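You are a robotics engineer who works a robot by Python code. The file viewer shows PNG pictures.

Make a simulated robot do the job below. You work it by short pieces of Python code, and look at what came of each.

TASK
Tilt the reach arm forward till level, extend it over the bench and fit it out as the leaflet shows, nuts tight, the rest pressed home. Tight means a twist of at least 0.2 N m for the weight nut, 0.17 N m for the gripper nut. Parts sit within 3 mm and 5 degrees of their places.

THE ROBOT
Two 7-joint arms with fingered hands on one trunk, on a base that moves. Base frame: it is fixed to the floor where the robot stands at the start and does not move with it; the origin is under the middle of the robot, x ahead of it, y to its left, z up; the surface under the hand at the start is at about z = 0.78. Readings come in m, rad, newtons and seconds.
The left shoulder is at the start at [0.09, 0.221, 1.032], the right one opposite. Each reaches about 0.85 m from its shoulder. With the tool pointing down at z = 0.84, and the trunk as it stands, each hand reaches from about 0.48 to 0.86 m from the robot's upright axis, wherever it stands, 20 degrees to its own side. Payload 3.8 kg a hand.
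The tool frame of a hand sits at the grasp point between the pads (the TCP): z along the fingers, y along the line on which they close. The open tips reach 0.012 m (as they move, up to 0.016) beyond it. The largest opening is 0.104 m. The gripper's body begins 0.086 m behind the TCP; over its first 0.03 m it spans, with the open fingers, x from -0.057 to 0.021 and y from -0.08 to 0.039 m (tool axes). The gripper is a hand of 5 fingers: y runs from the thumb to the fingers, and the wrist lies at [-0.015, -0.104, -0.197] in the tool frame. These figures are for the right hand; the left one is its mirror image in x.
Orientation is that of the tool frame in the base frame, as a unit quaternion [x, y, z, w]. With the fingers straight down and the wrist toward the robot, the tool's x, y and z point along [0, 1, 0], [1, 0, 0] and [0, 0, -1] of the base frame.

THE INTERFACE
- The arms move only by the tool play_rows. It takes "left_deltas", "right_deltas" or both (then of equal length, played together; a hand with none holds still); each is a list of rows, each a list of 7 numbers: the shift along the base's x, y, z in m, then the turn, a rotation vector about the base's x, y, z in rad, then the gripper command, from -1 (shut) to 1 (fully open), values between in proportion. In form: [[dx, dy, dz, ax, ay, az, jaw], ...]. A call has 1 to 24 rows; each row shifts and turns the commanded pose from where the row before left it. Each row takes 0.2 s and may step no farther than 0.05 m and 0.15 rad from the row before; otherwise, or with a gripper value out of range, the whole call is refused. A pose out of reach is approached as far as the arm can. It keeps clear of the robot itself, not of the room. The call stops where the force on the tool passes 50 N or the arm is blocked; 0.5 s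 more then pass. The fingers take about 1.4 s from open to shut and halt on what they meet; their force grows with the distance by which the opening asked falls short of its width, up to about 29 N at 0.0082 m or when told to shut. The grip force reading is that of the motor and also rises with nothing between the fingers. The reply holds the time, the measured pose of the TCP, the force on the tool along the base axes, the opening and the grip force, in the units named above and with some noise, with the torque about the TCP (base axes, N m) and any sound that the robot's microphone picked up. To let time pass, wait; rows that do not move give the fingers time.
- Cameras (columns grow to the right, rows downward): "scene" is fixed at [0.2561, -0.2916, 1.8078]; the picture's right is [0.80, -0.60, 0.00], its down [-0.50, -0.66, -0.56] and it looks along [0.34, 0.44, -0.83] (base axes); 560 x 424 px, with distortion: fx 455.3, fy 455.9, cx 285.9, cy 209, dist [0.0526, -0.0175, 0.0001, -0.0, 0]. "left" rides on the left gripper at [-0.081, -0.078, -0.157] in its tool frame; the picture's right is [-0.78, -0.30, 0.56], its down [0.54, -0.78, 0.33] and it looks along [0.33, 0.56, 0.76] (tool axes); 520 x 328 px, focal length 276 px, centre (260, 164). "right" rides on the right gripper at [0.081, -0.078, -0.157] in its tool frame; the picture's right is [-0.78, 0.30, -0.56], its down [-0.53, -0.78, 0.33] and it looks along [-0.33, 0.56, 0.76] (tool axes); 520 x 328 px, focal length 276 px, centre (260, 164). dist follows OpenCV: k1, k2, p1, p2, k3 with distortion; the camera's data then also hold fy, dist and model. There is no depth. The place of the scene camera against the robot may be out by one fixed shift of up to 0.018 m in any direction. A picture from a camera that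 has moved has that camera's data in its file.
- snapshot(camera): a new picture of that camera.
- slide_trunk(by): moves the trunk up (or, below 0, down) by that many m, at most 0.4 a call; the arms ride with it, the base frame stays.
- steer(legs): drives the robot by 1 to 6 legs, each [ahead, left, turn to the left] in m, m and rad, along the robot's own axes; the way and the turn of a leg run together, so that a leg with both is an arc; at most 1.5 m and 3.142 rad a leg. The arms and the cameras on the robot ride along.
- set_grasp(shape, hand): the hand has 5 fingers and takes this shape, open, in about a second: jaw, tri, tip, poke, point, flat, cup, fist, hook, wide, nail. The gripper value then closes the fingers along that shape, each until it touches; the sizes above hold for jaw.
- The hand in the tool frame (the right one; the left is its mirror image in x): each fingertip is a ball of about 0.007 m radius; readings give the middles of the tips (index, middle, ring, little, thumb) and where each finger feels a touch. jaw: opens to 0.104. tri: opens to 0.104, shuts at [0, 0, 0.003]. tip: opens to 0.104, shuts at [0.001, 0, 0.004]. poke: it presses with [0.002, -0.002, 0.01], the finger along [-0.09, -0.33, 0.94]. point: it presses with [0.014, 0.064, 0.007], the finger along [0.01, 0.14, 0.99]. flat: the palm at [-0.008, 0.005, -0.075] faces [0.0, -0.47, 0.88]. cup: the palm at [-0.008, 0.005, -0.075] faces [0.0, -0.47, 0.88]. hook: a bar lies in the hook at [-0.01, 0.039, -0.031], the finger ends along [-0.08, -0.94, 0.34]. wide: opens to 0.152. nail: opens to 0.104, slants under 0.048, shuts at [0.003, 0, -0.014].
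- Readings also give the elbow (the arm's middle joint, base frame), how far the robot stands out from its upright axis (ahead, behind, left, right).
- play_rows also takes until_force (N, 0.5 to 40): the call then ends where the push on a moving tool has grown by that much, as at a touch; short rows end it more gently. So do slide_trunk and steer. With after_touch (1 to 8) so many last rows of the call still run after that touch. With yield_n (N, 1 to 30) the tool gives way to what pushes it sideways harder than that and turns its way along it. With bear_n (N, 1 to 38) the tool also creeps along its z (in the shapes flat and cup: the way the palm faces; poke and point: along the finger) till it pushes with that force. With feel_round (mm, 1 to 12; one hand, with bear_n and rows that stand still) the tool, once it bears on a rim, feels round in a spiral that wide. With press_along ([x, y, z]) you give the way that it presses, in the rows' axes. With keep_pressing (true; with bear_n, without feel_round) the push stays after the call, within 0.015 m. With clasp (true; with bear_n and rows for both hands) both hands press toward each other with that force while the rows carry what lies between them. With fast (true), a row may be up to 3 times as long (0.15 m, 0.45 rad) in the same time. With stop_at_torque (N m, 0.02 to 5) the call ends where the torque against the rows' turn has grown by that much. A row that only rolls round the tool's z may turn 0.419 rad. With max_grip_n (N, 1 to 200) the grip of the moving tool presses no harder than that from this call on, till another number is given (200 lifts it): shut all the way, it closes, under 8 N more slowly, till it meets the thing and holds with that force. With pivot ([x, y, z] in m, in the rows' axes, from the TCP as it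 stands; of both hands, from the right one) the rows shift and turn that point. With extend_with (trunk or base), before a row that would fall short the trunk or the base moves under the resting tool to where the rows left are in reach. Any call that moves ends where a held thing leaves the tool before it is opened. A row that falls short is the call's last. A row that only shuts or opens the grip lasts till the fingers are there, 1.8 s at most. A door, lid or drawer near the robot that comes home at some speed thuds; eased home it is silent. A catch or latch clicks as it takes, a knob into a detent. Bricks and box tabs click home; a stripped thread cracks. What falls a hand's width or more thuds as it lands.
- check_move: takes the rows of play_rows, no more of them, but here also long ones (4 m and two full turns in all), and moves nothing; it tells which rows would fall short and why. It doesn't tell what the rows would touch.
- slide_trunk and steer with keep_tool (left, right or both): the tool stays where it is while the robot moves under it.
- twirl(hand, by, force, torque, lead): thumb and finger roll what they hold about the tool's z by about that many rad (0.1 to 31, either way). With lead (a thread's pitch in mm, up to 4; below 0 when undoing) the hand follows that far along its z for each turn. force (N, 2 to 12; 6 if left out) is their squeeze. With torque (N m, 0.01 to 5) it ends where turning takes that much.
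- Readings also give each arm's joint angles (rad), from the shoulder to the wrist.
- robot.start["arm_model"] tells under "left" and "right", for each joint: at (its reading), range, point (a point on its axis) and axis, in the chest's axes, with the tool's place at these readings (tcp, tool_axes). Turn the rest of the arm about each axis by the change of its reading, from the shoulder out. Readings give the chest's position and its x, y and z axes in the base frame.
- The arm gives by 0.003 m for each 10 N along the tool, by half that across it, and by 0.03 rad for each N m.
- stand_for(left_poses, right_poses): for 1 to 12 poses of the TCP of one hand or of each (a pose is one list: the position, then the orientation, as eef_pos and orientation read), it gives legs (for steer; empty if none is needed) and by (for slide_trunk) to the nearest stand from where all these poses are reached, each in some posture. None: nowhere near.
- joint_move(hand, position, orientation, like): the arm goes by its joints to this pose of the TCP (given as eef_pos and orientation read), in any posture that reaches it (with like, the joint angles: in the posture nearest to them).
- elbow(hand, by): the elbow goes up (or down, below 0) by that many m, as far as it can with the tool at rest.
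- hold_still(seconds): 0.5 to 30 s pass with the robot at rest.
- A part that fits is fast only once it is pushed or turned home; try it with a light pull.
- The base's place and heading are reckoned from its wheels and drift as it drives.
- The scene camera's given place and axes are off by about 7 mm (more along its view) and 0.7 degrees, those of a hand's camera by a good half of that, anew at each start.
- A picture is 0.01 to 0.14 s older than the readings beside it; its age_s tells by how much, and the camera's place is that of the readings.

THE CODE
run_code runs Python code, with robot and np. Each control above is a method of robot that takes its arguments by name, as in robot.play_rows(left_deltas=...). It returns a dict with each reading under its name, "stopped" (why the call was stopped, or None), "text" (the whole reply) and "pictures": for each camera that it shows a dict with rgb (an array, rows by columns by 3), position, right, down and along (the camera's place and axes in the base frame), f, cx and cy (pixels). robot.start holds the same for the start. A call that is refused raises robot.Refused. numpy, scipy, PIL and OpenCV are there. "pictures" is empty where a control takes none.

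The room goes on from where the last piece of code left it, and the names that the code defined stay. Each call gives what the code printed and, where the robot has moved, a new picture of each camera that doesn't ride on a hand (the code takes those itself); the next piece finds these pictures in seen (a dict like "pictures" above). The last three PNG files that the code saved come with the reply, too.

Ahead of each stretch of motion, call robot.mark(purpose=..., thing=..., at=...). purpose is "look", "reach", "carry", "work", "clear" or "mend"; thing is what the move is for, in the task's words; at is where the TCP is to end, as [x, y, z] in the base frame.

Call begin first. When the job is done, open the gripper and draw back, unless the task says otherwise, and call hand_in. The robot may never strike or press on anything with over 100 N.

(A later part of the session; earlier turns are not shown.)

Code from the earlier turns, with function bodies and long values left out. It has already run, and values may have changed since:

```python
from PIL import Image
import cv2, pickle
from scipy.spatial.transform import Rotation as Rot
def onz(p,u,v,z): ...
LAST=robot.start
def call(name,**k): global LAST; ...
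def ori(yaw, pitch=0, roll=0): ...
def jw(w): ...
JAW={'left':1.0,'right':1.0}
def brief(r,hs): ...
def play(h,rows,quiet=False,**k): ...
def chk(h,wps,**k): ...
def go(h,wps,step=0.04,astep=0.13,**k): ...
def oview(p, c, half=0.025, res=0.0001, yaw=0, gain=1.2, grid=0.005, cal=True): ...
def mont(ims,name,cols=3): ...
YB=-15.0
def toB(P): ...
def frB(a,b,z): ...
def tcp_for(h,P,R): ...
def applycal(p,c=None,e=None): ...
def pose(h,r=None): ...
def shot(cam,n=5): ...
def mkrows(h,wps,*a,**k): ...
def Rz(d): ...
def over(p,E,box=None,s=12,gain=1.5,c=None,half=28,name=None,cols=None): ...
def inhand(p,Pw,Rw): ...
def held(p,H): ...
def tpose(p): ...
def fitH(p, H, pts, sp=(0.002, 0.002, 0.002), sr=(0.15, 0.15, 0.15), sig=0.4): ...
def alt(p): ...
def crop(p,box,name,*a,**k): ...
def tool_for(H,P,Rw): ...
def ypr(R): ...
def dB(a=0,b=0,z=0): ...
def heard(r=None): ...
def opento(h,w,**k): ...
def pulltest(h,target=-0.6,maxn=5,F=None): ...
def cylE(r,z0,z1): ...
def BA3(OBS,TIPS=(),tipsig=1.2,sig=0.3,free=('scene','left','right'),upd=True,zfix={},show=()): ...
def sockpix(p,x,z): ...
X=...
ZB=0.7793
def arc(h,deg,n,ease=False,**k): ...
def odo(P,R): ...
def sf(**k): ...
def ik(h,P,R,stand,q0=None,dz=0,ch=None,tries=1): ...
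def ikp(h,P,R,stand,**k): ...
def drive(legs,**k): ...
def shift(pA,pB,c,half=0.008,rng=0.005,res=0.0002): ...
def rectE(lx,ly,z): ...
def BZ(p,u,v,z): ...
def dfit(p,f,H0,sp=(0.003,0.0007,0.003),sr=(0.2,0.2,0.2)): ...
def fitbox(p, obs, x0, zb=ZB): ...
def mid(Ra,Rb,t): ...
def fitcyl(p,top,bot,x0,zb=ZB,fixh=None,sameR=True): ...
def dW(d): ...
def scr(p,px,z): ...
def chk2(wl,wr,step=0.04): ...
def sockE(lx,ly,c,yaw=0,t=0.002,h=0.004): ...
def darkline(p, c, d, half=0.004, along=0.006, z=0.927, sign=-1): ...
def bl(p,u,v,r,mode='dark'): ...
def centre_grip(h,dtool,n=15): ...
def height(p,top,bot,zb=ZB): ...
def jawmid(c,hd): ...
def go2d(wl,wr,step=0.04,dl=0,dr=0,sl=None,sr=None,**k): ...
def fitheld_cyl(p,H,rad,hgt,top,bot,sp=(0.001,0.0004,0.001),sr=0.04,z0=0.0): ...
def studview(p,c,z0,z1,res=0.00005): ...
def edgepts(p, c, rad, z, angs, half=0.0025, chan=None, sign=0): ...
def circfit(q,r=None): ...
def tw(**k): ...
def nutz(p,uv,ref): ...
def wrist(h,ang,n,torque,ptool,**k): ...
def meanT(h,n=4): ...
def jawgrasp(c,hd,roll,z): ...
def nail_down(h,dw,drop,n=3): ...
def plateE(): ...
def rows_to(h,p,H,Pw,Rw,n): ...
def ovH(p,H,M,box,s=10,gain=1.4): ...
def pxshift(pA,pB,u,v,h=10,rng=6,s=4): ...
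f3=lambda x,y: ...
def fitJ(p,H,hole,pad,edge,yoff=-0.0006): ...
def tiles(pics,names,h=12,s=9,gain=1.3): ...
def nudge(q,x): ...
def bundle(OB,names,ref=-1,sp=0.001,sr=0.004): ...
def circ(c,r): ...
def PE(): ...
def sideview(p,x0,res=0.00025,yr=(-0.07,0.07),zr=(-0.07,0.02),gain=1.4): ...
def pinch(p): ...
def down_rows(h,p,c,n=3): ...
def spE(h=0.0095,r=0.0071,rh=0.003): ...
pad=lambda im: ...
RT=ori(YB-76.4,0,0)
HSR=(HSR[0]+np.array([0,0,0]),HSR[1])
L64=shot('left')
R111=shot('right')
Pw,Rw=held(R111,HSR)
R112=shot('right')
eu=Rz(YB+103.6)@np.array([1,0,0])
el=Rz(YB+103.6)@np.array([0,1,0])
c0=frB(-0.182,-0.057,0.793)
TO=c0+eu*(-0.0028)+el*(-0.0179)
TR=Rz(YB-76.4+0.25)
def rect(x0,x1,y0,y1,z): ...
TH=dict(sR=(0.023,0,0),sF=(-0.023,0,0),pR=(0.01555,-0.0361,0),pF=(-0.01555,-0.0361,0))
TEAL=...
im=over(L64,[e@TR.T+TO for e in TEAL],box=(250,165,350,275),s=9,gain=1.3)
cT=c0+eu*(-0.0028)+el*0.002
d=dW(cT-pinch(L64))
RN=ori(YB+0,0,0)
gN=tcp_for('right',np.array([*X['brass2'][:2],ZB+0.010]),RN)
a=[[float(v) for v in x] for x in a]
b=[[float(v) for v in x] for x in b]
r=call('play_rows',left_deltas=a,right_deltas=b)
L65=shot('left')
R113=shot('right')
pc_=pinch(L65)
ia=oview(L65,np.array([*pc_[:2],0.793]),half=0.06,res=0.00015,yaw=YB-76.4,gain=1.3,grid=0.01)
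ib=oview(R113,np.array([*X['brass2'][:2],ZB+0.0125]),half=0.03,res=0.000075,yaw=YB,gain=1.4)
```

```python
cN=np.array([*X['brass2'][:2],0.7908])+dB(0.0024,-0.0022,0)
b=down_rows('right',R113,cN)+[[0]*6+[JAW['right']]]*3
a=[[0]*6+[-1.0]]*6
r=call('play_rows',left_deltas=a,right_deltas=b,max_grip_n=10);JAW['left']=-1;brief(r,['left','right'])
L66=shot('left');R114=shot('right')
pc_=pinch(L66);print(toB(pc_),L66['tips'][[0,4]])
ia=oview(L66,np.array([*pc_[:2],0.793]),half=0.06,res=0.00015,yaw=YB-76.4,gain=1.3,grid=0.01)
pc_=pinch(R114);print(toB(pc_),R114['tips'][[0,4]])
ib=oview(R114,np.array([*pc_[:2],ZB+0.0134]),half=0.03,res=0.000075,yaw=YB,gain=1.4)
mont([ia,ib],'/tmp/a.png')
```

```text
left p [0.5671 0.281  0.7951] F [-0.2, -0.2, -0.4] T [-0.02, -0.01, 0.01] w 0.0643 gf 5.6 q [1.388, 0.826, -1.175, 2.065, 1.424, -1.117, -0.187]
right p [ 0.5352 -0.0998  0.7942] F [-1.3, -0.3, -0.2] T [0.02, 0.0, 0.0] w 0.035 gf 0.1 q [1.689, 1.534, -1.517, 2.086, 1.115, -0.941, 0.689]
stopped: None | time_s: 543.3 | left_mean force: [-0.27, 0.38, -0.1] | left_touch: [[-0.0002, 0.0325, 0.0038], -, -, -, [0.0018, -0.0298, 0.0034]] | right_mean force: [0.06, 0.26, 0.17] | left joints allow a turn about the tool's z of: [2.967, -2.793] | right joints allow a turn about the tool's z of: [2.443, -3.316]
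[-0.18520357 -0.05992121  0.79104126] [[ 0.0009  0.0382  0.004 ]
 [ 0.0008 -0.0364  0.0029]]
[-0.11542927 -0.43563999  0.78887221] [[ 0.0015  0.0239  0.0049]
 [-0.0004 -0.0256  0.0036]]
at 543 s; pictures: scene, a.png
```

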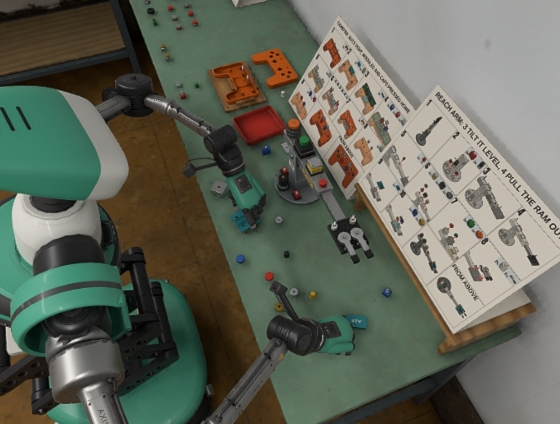

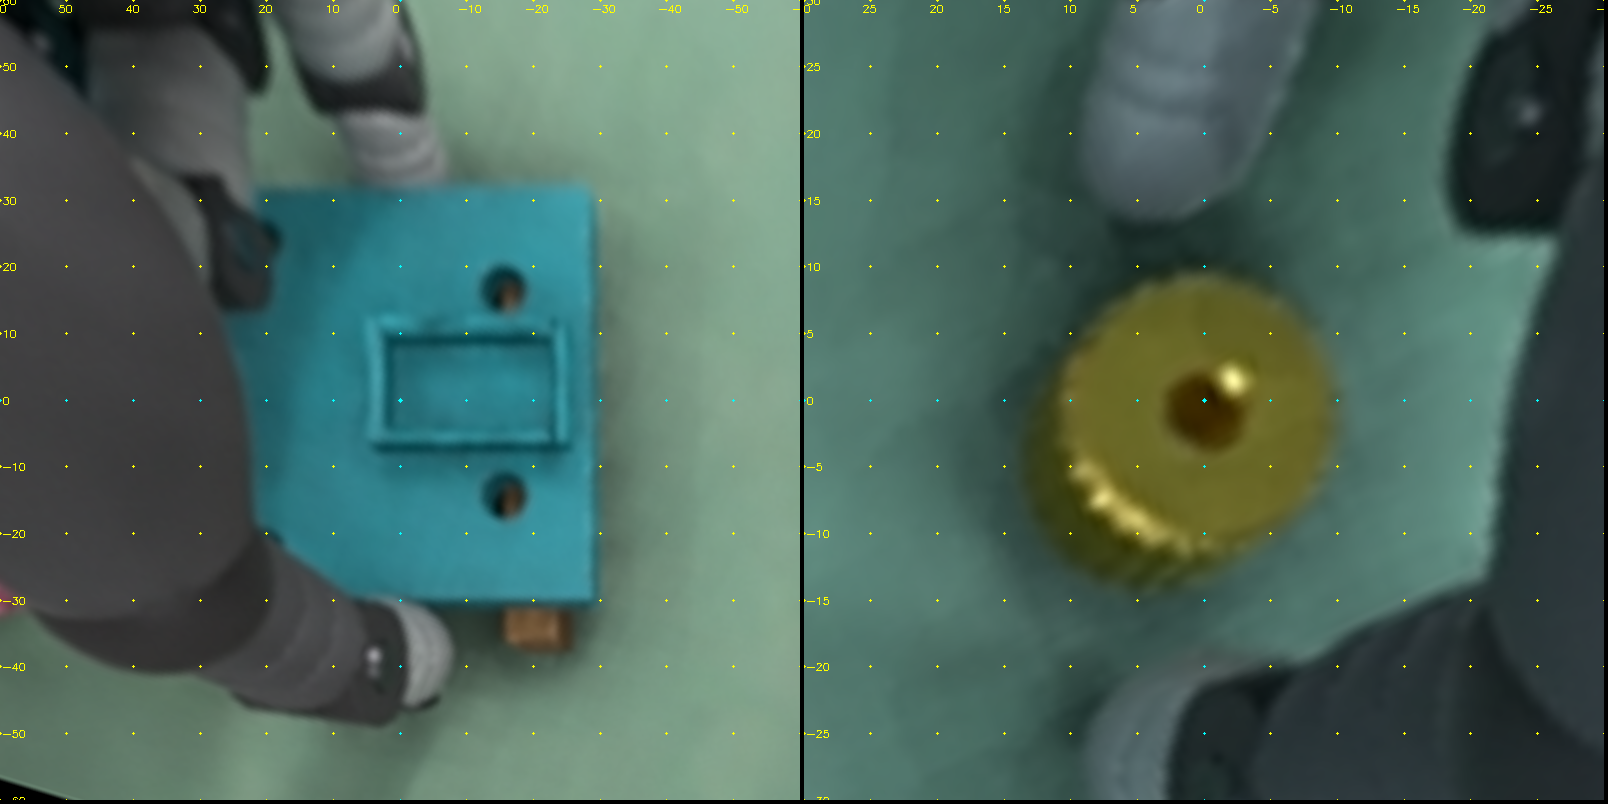

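```python
robot.mark(purpose='carry',thing='teal plate',at=[float(v) for v in frB(0.003,-0.259,0.928)])
a=[[0]*6+[-1.0]]*2+[[0,0,0.006,0,0,0,-1.0]]+[[0,0,0.01,0,0,0,-1.0]]*2+[[0]*6+[-1.0]]
b=[[0]*6+[-1.0]]*6
r=call('play_rows',left_deltas=a,right_deltas=b,max_grip_n=10);JAW['right']=-1;brief(r,['left','right'])
L67=shot('left');R115=shot('right')
HT0=inhand(L66,TO+(pinch(L66)-pinch(L66))*0,TR)
pc_=pinch(L67);print(toB(pc_),L67['tips'][[0,4]],pxshift(L66,L67,290,215,14))
ia=ovH(L67,HT0,TEAL,(215,150,345,275),s=7,gain=1.3)
pc_=pinch(R115);print(toB(pc_),R115['tips'][[0,4]])
ib=oview(R115,np.array([*pc_[:2],ZB+0.0134]),half=0.03,res=0.000075,yaw=YB,gain=1.4)
mont([ia,ib],'/tmp/a.png')
```

```text
left p [0.5671 0.282  0.8199] F [-0.5, 0.6, -0.6] T [0.0, -0.01, -0.01] w 0.0575 gf 10.4 q [1.428, 0.82, -1.152, 2.066, 1.466, -1.155, -0.173]
right p [ 0.5353 -0.0998  0.794 ] F [0.2, 0.5, 0.0] T [-0.02, -0.04, 0.01] w 0.0153 gf 9.8 q [1.682, 1.529, -1.524, 2.079, 1.108, -0.934, 0.693]
stopped: None | time_s: 545.9 | left_touch: [[0.0, 0.0327, 0.0042], -, -, -, [0.0002, -0.0301, 0.0031]] | right_touch: [[-0.0005, 0.0097, 0.0036], -, -, -, [0.0006, -0.01, 0.0024]] | left joints allow a turn about the tool's z of: [2.967, -2.793] | right joints allow a turn about the tool's z of: [2.443, -3.316]
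[-0.18413423 -0.06118969  0.81649248] [[-0.0003  0.0362  0.004 ]
 [ 0.0004 -0.0353  0.0031]] (np.float64(0.5), np.float64(-0.5), 0.98)
[-0.11532644 -0.43560158  0.78876935] [[-0.0001  0.0142  0.004 ]
 [-0.0004 -0.0158  0.0027]]
at 546 s; pictures: scene, a.png
```

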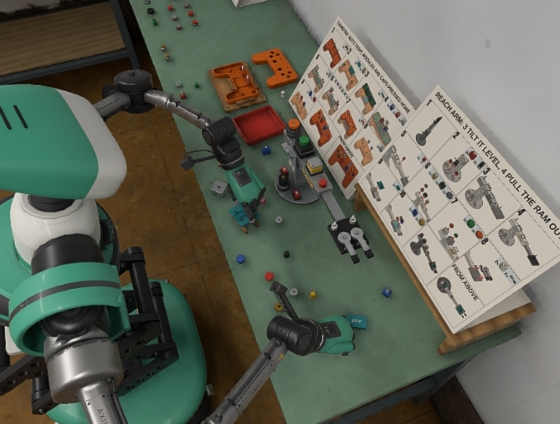

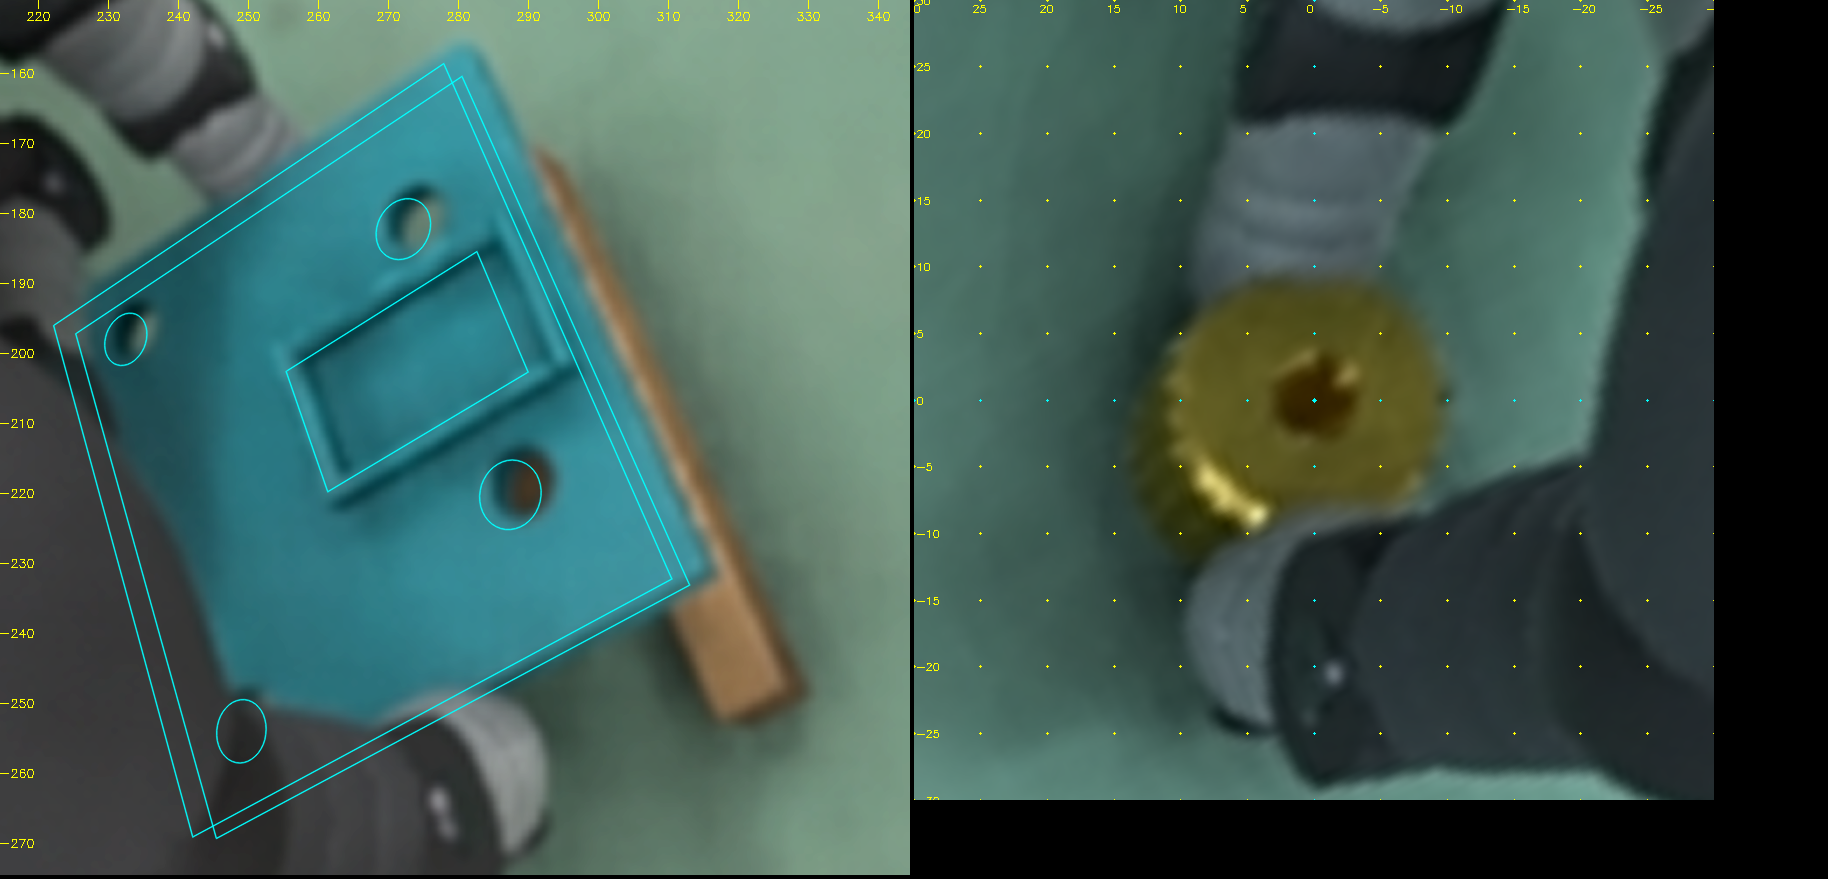

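```python
TEAL=[circ(TH['sR'],0.003),circ(TH['sF'],0.003),circ(TH['pR'],0.0033),circ(TH['pF'],0.0033),rect(-0.0308,0.0308,-0.0482,0.009,0),rect(-0.0308,0.0308,-0.0482,0.009,-0.004),rect(-0.007,0.007,-0.0437,-0.0193,0.003)]
c=tiles
def zoom(p,pts,h=7,s=24,gain=1.4):
    ims=[crop(p,(int(u)-h,int(v)-h,int(u)+h+1,int(v)+h+1),'/tmp/t.png',s,gain=gain) for u,v in pts]
    for im,(u,v) in zip(ims,pts):
        cv2.drawMarker(im,(int((u-(int(u)-h)+0.5)*s),int((v-(int(v)-h)+0.5)*s)),(255,0,255),0,12)
    return np.concatenate(ims,1)
pts=[(274.3,180.3),(289.2,218.3),(234.0,196.0),(281,155.7),(317,231.7)]
Image.fromarray(zoom(L67,pts)).save('/tmp/a.png')
HT=fitH(L67,HT0,[(TH['pR'],*pts[0]),(TH['pF'],*pts[1]),(TH['sR'],*pts[2]),((0.0308,-0.0482,0),*pts[3]),((-0.0308,-0.0482,-0.004),*pts[4])],sp=(.002,.002,.001),sr=(.05,.02,.05))
Ptl,Rtl=tool_for(HT,frB(0.0028,-0.2388,0.926),Rz(YB));print(toB(Ptl),ypr(Rtl),HT[0])
```

```text
dH mm [ 0.7 -1.9  0.2] deg [ 1.1  0.4 -0.2] res [ 0.   0.1  0.4 -0.1  0.1 -0.  -0.2 -0.  -0.3  0.1]
[ 0.00134646 -0.25776082  0.9276833 ] [ 0.1  0.1 -1.2] [0.01899007 0.00148077 0.00128205]
at 546 s; pictures: a.png
```

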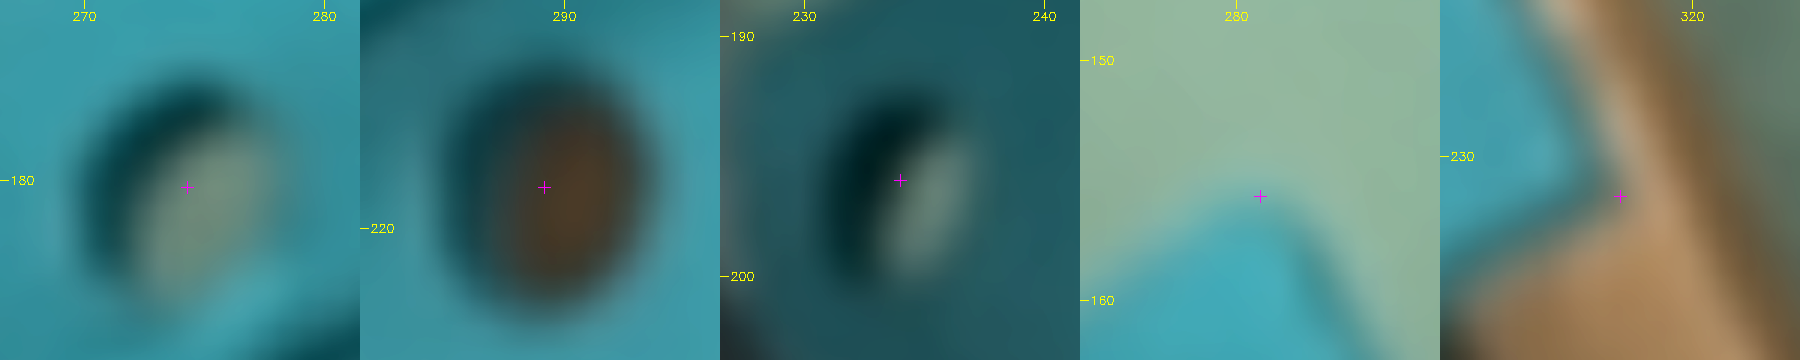

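```python
PL,RL0=pose('left');PR,RR0=pose('right')
wl=[(frB(-0.175,-0.075,0.91),mid(RL0,Rtl,0.25),-1),(frB(-0.10,-0.135,0.98),mid(RL0,Rtl,0.7),-1),(frB(0.001,-0.195,0.975),Rtl,-1)]
wr=[(PR+[0,0,0.02],RR0,-1),(frB(-0.11,-0.45,0.87),RR0,-1)]
chk('left',wl+[(Ptl+[0,0,0.02],Rtl,-1),(Ptl,Rtl,-1)],step=0.03)
r=go2d(wl,wr,step=0.03,sr=0.012)
L68=shot('left');R116=shot('right')
print(pxshift(L67,L68,285,205,14),pxshift(L67,L68,234,196,6),pxshift(R115,R116,253,213,10))
Pw,Rw=held(L68,HT);print(toB(Pw),np.round(np.degrees(Rot.from_matrix(Rz(YB).T@Rw).as_rotvec()),1))
im=over(L68,PE()+[e@Rw.T+Pw for e in TEAL],box=(210,100,430,280),s=6,gain=1.3);Image.fromarray(im).save('/tmp/a.png')
```

```text
left 16 rows: every row is in reach
left fingertips at the last pose, as now bent (base frame): [[0.732, 0.036, 0.924], [0.697, 0.056, 0.986], [0.7, 0.072, 0.993], [0.701, 0.084, 0.997], [0.663, 0.055, 0.925]]
13 None [('left', [0.0009, -0.1948, 0.9736], 0.0574, [0.0, 0.4, -1.1]), ('right', [-0.1104, -0.4504, 0.8693], 0.0153, [0.5, 0.2, -1.1])] []
(np.float64(-0.5), np.float64(0.25), 0.6) (np.float64(0.25), np.float64(0.5), 0.81) (np.float64(0.0), np.float64(0.25), 0.82)
[ 0.00413611 -0.17818657  0.97322901] [ 0.2  0.1 -0.1]
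at 549 s; pictures: scene, a.png
```

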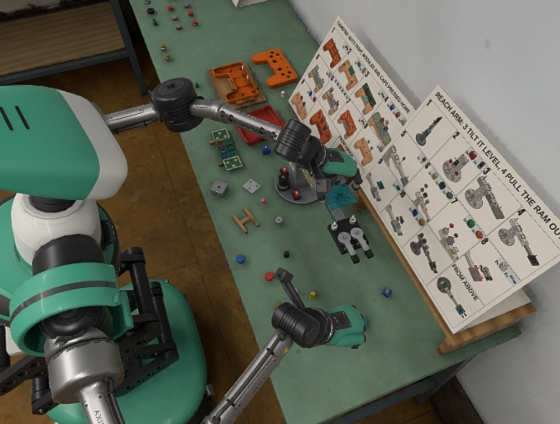

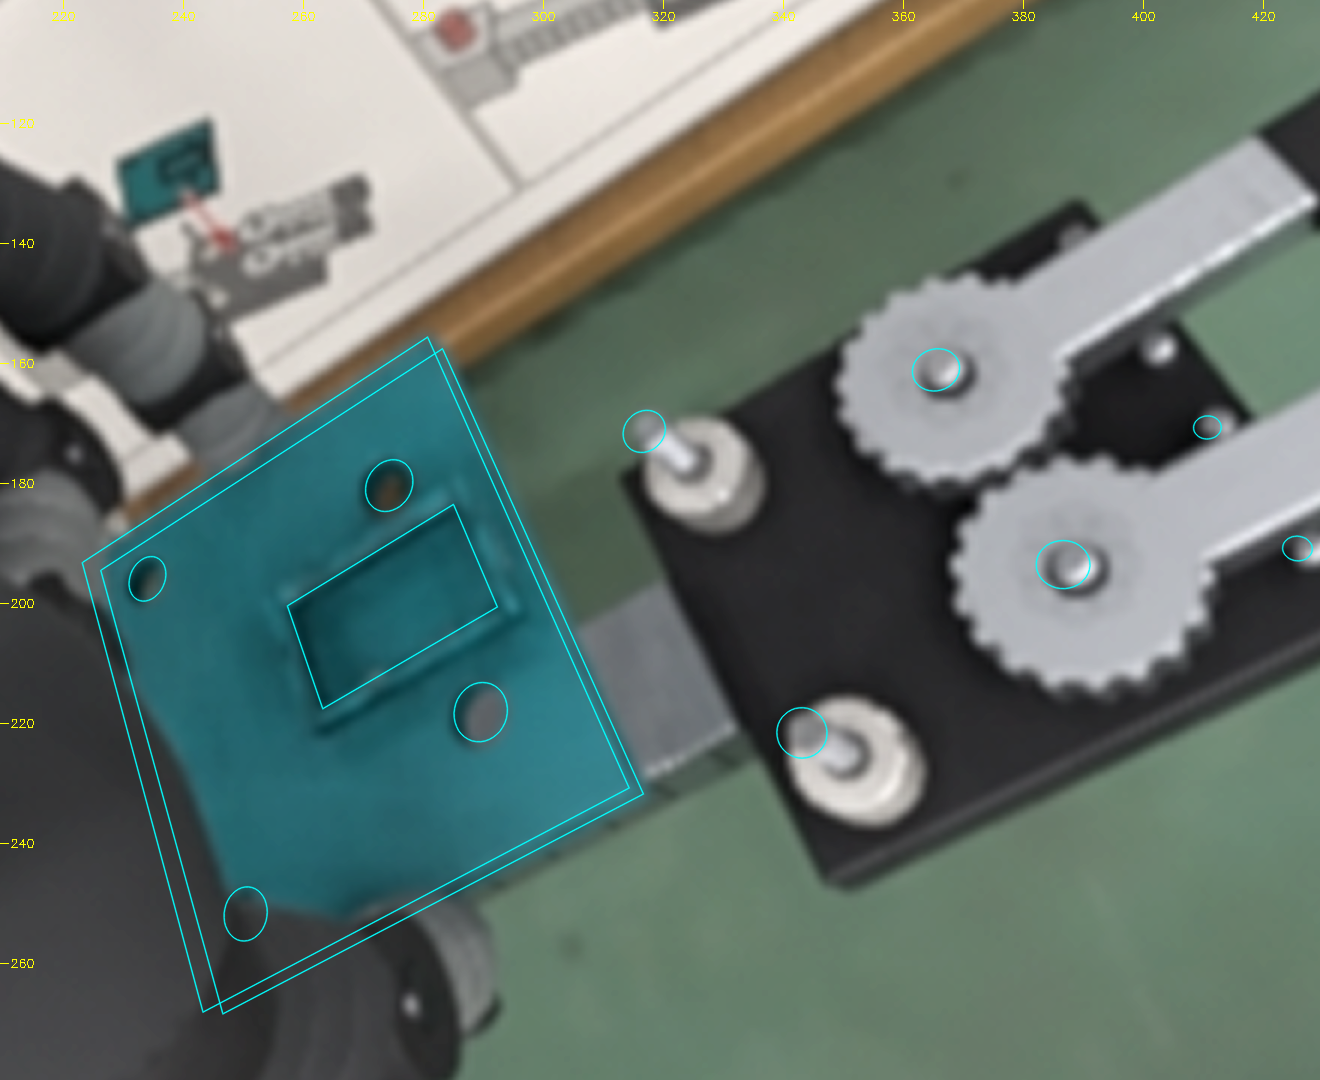

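```python
Image.fromarray(zoom(L68,[(317.3,170.7),(343.7,221.3),(402.7,157.3),(419,122.5),(428.5,133)],h=6)).save('/tmp/b2.png')
q=applycal(L68)
sR=onz(q,317.3,170.7,0.9385);sF=onz(q,343.7,221.3,0.9385)
print(toB(sR),toB(sF),np.linalg.norm(sR-sF),np.degrees(np.arctan2(*(toB(sR)-toB(sF))[1::-1])))
print('pegs',toB(onz(q,365.7,161,0.9255)),toB(onz(q,387.5,193.3,0.9255)))
```

```text
[ 0.02636927 -0.23924767  0.9385    ] [-0.0196517  -0.23913302  0.9385    ] 0.0460211141875751 -0.142747517653684
pegs [ 0.01826177 -0.27453485  0.9255    ] [-0.01248882 -0.27474067  0.9255    ]
at 549 s; pictures: b2.png
```

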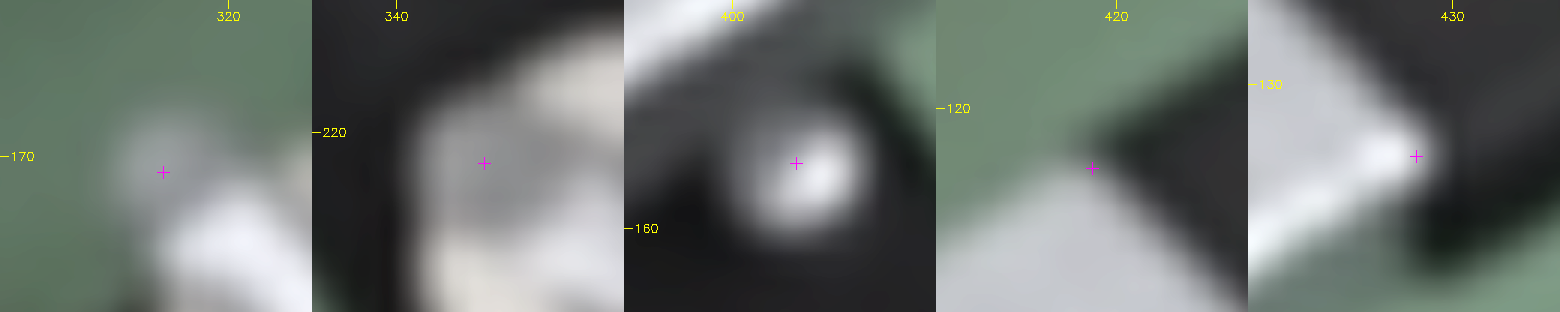

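```python
Tm=(sR+sF)/2;TRm=Rz(YB-0.2)
Pt_,Rt_=tool_for(HT,Tm+[0,0,0.009],TRm);P0,R0_=tpose(L68)
d=dW(Pt_-P0);rv=dW(Rot.from_matrix(Rt_@R0_.T).as_rotvec());print(d,rv)
rows=[[float(d[0]*f),float(d[1]*f),float(d[2]*g),*map(float,rv*f),-1] for f,g in ((0.35,0.1),(0.35,0.25),(0.22,0.35),(0.08,0.3))]
r=play('left',rows)
L69=shot('left')
Pw,Rw=held(L69,HT);print(toB(Pw),np.round(np.degrees(Rot.from_matrix(Rz(YB).T@Rw).as_rotvec()),1))
print(pxshift(L68,L69,285,205,14),pxshift(L68,L69,234,196,6),pxshift(L68,L69,289,218,6),pxshift(L68,L69,274,180,6))
LM=[onz(q,419,122.5,0.922),onz(q,428.5,133,0.922),onz(q,402.7,157.3,0.917)]
im=over(L69,[circ(p,0.0007) for p in LM]+[circ(sR,0.0025),circ(sF,0.0025)]+[e@Rw.T+Pw for e in TEAL],box=(210,120,410,280),s=6,gain=1.3);Image.fromarray(im).save('/tmp/a.png')
```

```text
[-0.01691367 -0.05860847 -0.02566151] [-0.00416011 -0.00107246 -0.00193157]
left p [0.6931 0.0454 0.948 ] F [-0.3, 0.0, 0.1] T [0.01, -0.02, -0.01] w 0.0574 gf 9.8 q [2.086, -0.237, -1.531, 0.827, 1.178, -1.388, 1.107]
stopped: None | time_s: 550.6 | left_touch: [[0.0001, 0.0311, 0.0048], -, -, -, [0.0008, -0.0296, 0.0028]] | right_touch: [[0.0006, 0.0102, 0.0038], -, -, -, [0.0012, -0.01, 0.0024]] | left joints allow a turn about the tool's z of: [1.222, -0.175]
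[ 0.00255921 -0.23670276  0.94786969] [ 0.2 -0.  -0.2]
(np.float64(4.0), np.float64(-2.25), 0.72) (np.float64(0.5), np.float64(0.25), 0.93) (np.float64(3.0), np.float64(1.5), 0.71) (np.float64(-0.25), np.float64(-0.5), 0.76)
at 551 s; pictures: scene, a.png
```

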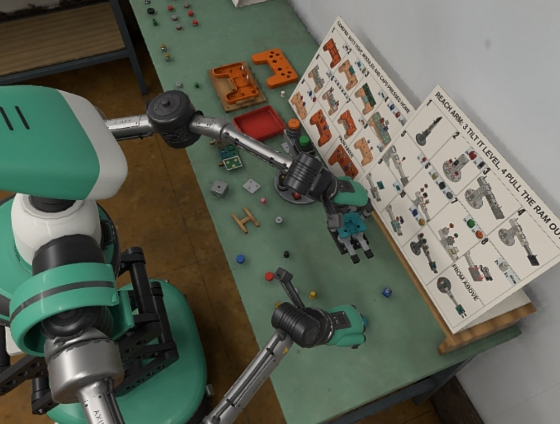

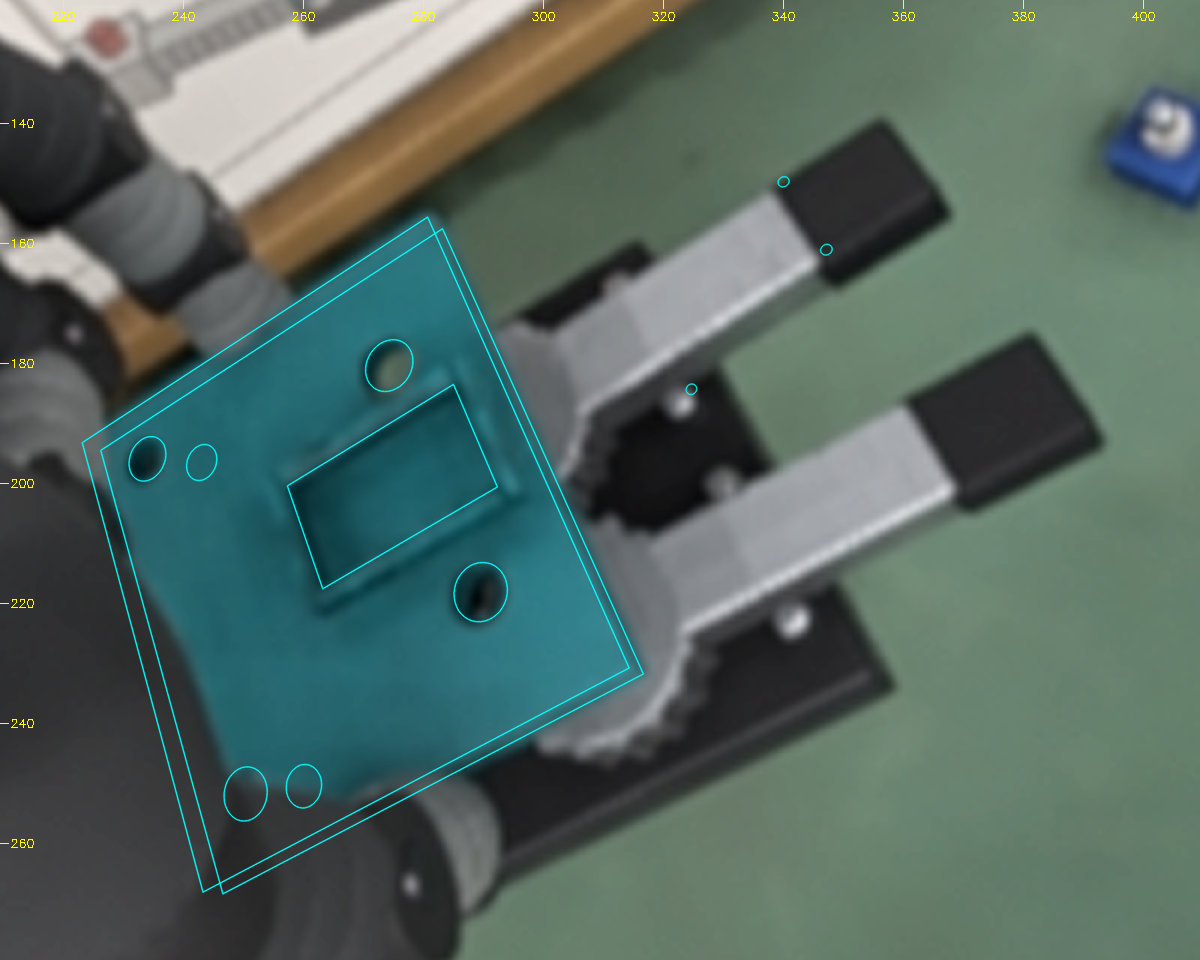

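```python
for c_,hf in ((frB(0.018,-0.322,0.922),0.009),(frB(-0.013,-0.322,0.922),0.009),(frB(0.0025,-0.297,0.917),0.008),(frB(-0.024,-0.297,0.914),0.006)):
    print(shift(L68,L69,c_,hf))
mont([oview(p,frB(0.003,-0.305,0.922),half=0.04,res=0.000125,yaw=YB,gain=1.2,grid=0.01) for p in (L68,L69)],'/tmp/a.png')
```

```text
  shift [-0.85  1.89] q 0.99
[-0.00085281  0.00188721]
  shift [-0.81  1.89] q 0.99
[-0.00080881  0.0018895 ]
  shift [-0.49  1.4 ] q 0.79
[-0.00048578  0.00140259]
  shift [-0.66  2.86] q 0.97
[-0.00065663  0.002861  ]
at 551 s; pictures: a.png
```

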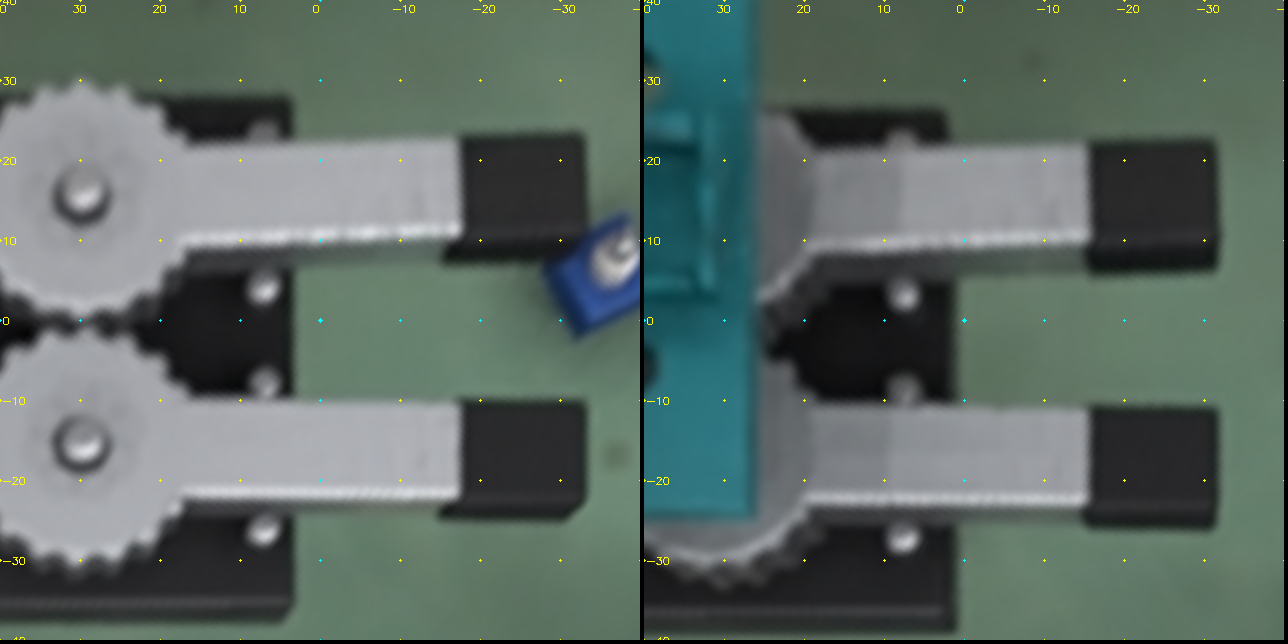

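```python
rows=[[*map(float,dW(dB(0,-0.0005,-0.001))),0,0,0,-1]]+[[0,0,-0.002,0,0,0,-1]]*5
r=play('left',rows,until_force=2.5)
L70=shot('left')
Pw,Rw=held(L70,HT);print(toB(Pw),np.round(np.degrees(Rot.from_matrix(Rz(YB).T@Rw).as_rotvec()),1))
s=shift(L68,L70,frB(0.018,-0.322,0.922),0.009);shift(L68,L70,frB(-0.013,-0.322,0.922),0.009)
im=over(L70,[circ(sR+dB(*s,0),0.0025),circ(sF+dB(*s,0),0.0025)]+[e@Rw.T+Pw for e in TEAL],box=(210,140,350,280),s=7,gain=1.5);Image.fromarray(im).save('/tmp/a.png')
```

```text
left p [0.6938 0.0453 0.9367] F [-0.3, -0.7, 0.1] T [0.01, -0.02, -0.02] w 0.0574 gf 10.2 q [2.066, -0.229, -1.539, 0.848, 1.164, -1.379, 1.124]
stopped: None | time_s: 552.3 | left_touch: [[0.0, 0.0323, 0.0039], -, -, -, [0.0, -0.0297, 0.0032]] | right_touch: [[0.0014, 0.0104, 0.0042], -, -, -, [-0.0003, -0.0102, 0.0025]] | left joints allow a turn about the tool's z of: [1.222, -0.175]
[ 8.64183858e-04 -2.37698644e-01  9.36916209e-01] [ 0.2  0.1 -0.2]
  shift [-2.3   0.96] q 0.99
  shift [-2.22  0.95] q 0.99
at 552 s; pictures: scene, a.png
```

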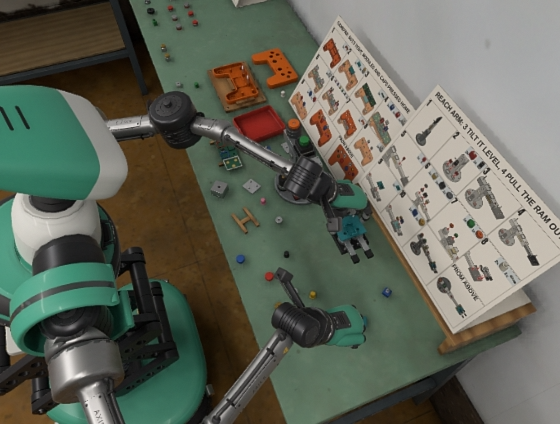

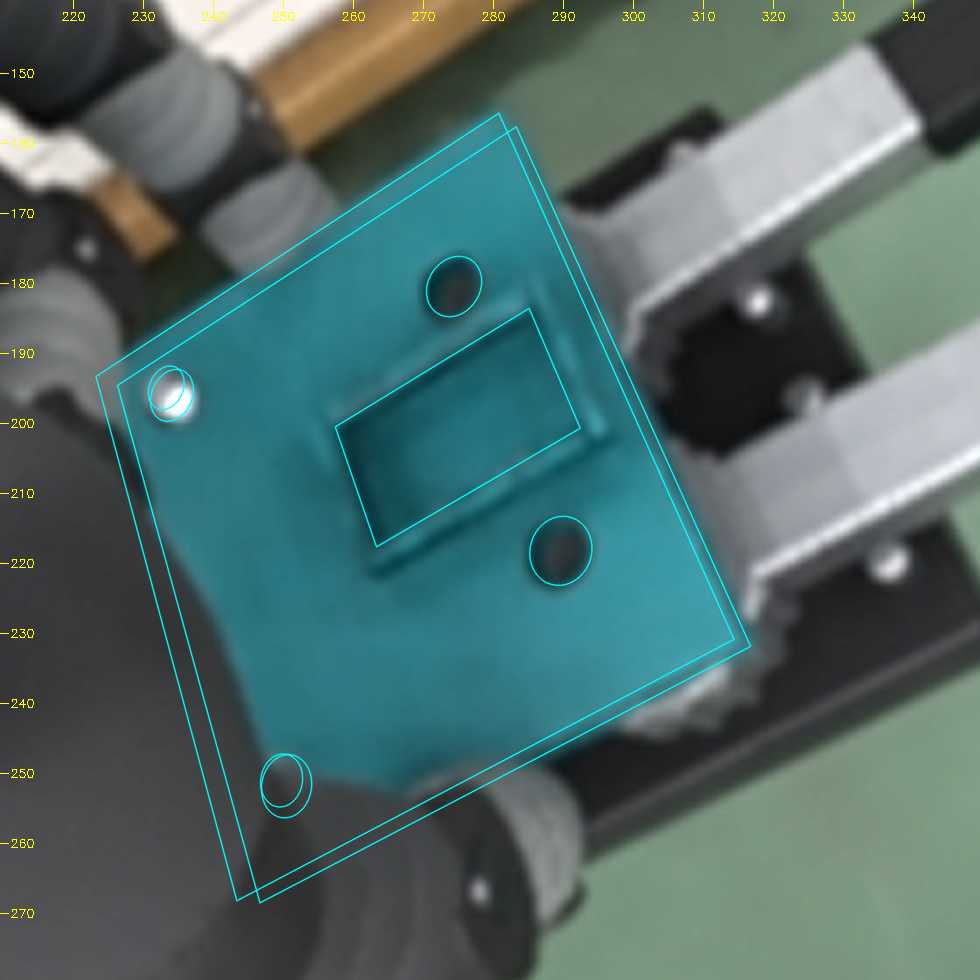

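```python
r=play('left',[[0,0,-0.002,0,0,0,-1]]*9,until_force=5)
L71=shot('left')
Pw,Rw=held(L71,HT);print(toB(Pw),np.round(np.degrees(Rot.from_matrix(Rz(YB).T@Rw).as_rotvec()),1))
s=shift(L68,L71,frB(0.018,-0.322,0.922),0.009);shift(L68,L71,frB(-0.013,-0.322,0.922),0.009)
im=over(L71,[circ(sR+dB(*s,0),0.0025),circ(sF+dB(*s,0),0.0025)]+[e@Rw.T+Pw for e in TEAL],box=(210,140,350,280),s=7,gain=1.5);Image.fromarray(im).save('/tmp/a.png')
```

```text
left p [0.6923 0.0431 0.9243] F [-2.0, 1.1, 1.4] T [-0.06, -0.19, 0.0] w 0.0511 gf 10.5 q [2.042, -0.223, -1.55, 0.869, 1.143, -1.365, 1.147]
stopped: stopped in row 9 (left hand): the force on the tool changed by as much as was asked; the commanded pose now lies on the row's line, as far along as the tool got | time_s: 554.7 | left_touch: [[-0.0035, 0.0346, 0.0074], -, -, -, [0.0006, -0.0271, 0.001]] | right_touch: [[0.0, 0.0093, 0.003], -, -, -, [0.0008, -0.0103, 0.0026]] | left joints allow a turn about the tool's z of: [1.396, -0.175] | stopped in row 9 (left hand): the force on the tool changed by as much as was asked; the commanded pose now lies on the row's line, as far along as the tool got
[ 0.00158372 -0.23933018  0.92253339] [ 0.1 -0.3 -0.2]
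  shift [-1.86  0.26] q 0.98
  shift [-1.65  0.35] q 0.99
at 555 s; pictures: scene, a.png
```

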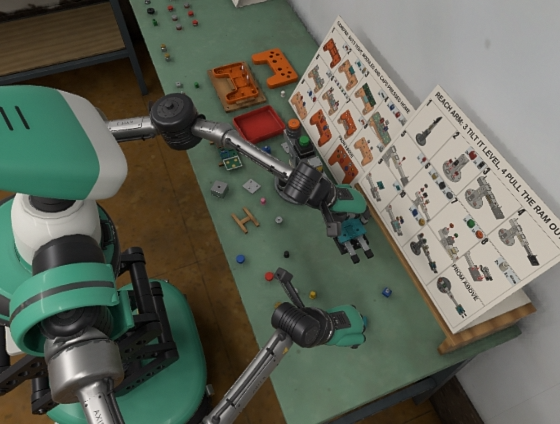

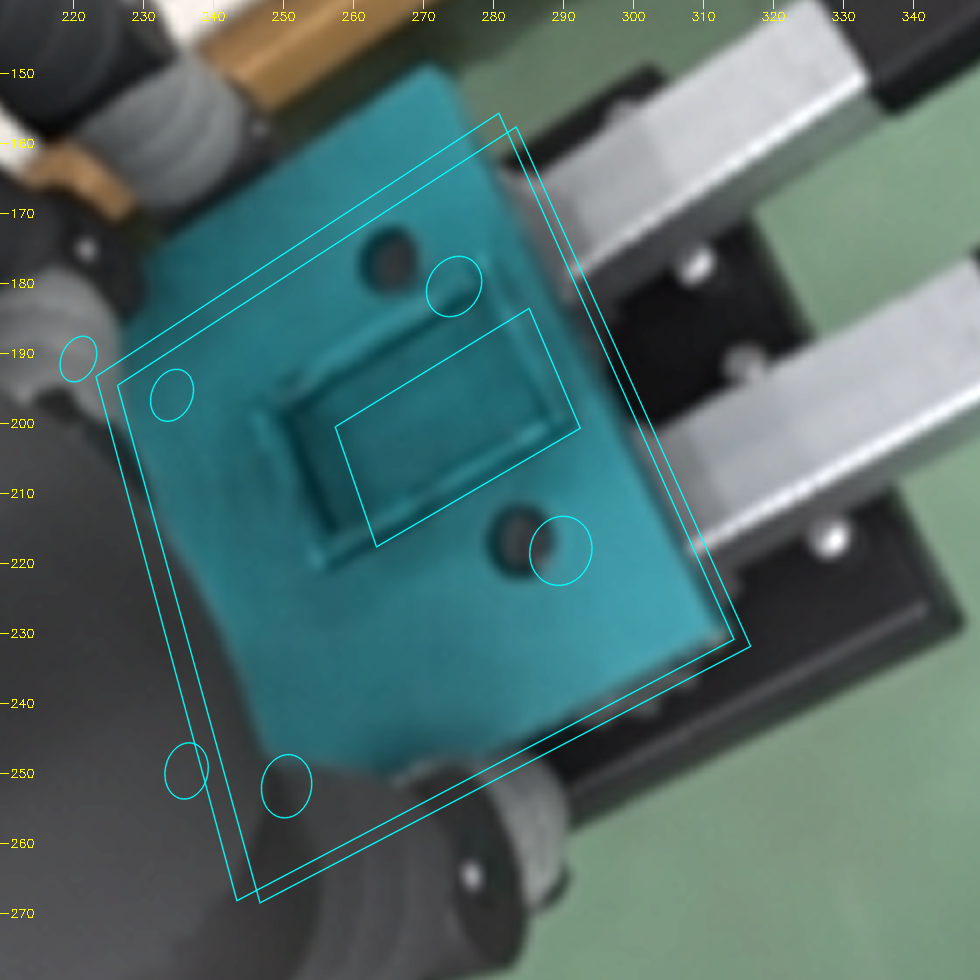

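```python
robot.mark(purpose='mend',thing='teal plate',at=[float(v) for v in frB(0.002,-0.258,0.945)])
r=play('left',[[0,0,0.0005,0,0,0,jw(0.074)],[0,0,0.0005,0,0,0,jw(0.074)],[0,0,0.008,0,0,0,jw(0.074)],[0,0,0.012,0,0,0,jw(0.074)]])
L72=shot('left')
s=shift(L68,L72,frB(0.018,-0.322,0.922),0.009);s2=shift(L68,L72,frB(-0.013,-0.322,0.922),0.009);s=(s+s2)/2
Ps=Tm+dB(*s,0);Ps[2]=0.926
im=over(L72,[circ(sR+dB(*s,0),0.0025),circ(sF+dB(*s,0),0.0025)]+[e@TRm.T+Ps for e in TEAL],box=(210,140,350,280),s=7,gain=1.5);Image.fromarray(im).save('/tmp/a.png')
```

```text
left p [0.6934 0.0432 0.9433] F [0.2, -1.2, -0.4] T [0.01, -0.01, -0.01] w 0.0768 gf 0.1 q [2.07, -0.237, -1.518, 0.829, 1.157, -1.389, 1.108]
stopped: None | time_s: 556.8 | right_touch: [[0.0, 0.0093, 0.0044], -, -, -, [0.0005, -0.0098, 0.0034]] | left joints allow a turn about the tool's z of: [1.222, -0.175]
  shift [-0.75  1.2 ] q 0.99
  shift [-0.73  1.12] q 0.99
at 557 s; pictures: scene, a.png
```

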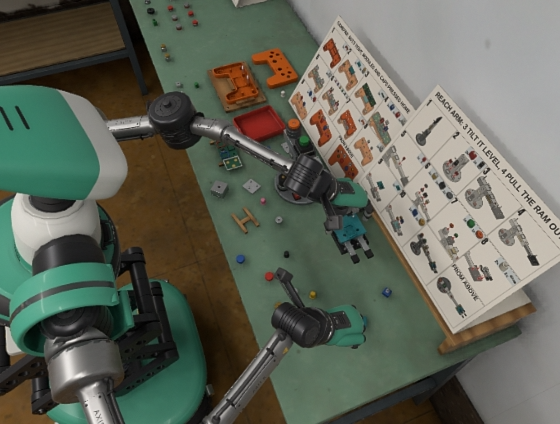

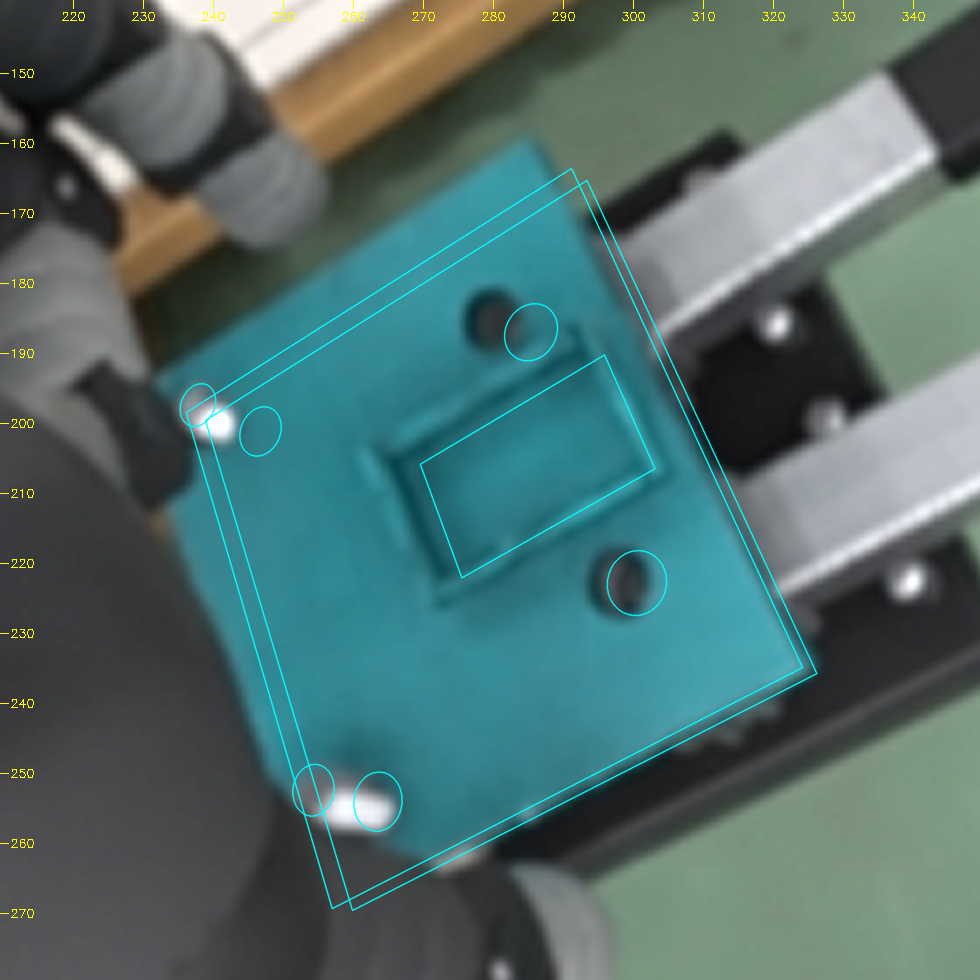

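```python
P0,R0=pose('left');Rp=ori(YB,0,0)
Pp=frB(0.0215,-0.2535,0.956)
robot.mark(purpose='mend',thing='teal plate',at=[float(v) for v in Pp-[0,0,0.018]])
go('left',[(frB(0.008,-0.257,0.958),Rp,jw(0.06)),(frB(0.018,-0.255,0.96),Rp,jw(0.02)),(Pp,Rp,jw(0.001))],step=0.007)
L73=shot('left')
print(LAST['left_fingertips'][0],LAST['left_fingertips'][4],toB(pose('left')[0]))
im=crop(L73,(200,140,350,280),'/tmp/t.png',6,gain=1.5);Image.fromarray(im).save('/tmp/a.png')
```

```text
left p [0.7155 0.0436 0.9571] F [-0.9, 0.5, 0.4] T [0.01, -0.01, 0.01] w 0.0274 gf 0.1 q [2.084, -0.33, -1.494, 0.606, 1.168, -1.368, 0.967]
stopped: None | time_s: 558.5 | right_touch: [[-0.0001, 0.0098, 0.0043], -, -, -, [0.0006, -0.0105, 0.0033]] | left joints allow a turn about the tool's z of: [1.047, 0.0]
[-0.0007, 0.0191, 0.0038] [0.0003, -0.0244, 0.0027] [ 0.02174786 -0.25170239  0.9571    ]
at 559 s; pictures: scene, a.png
```

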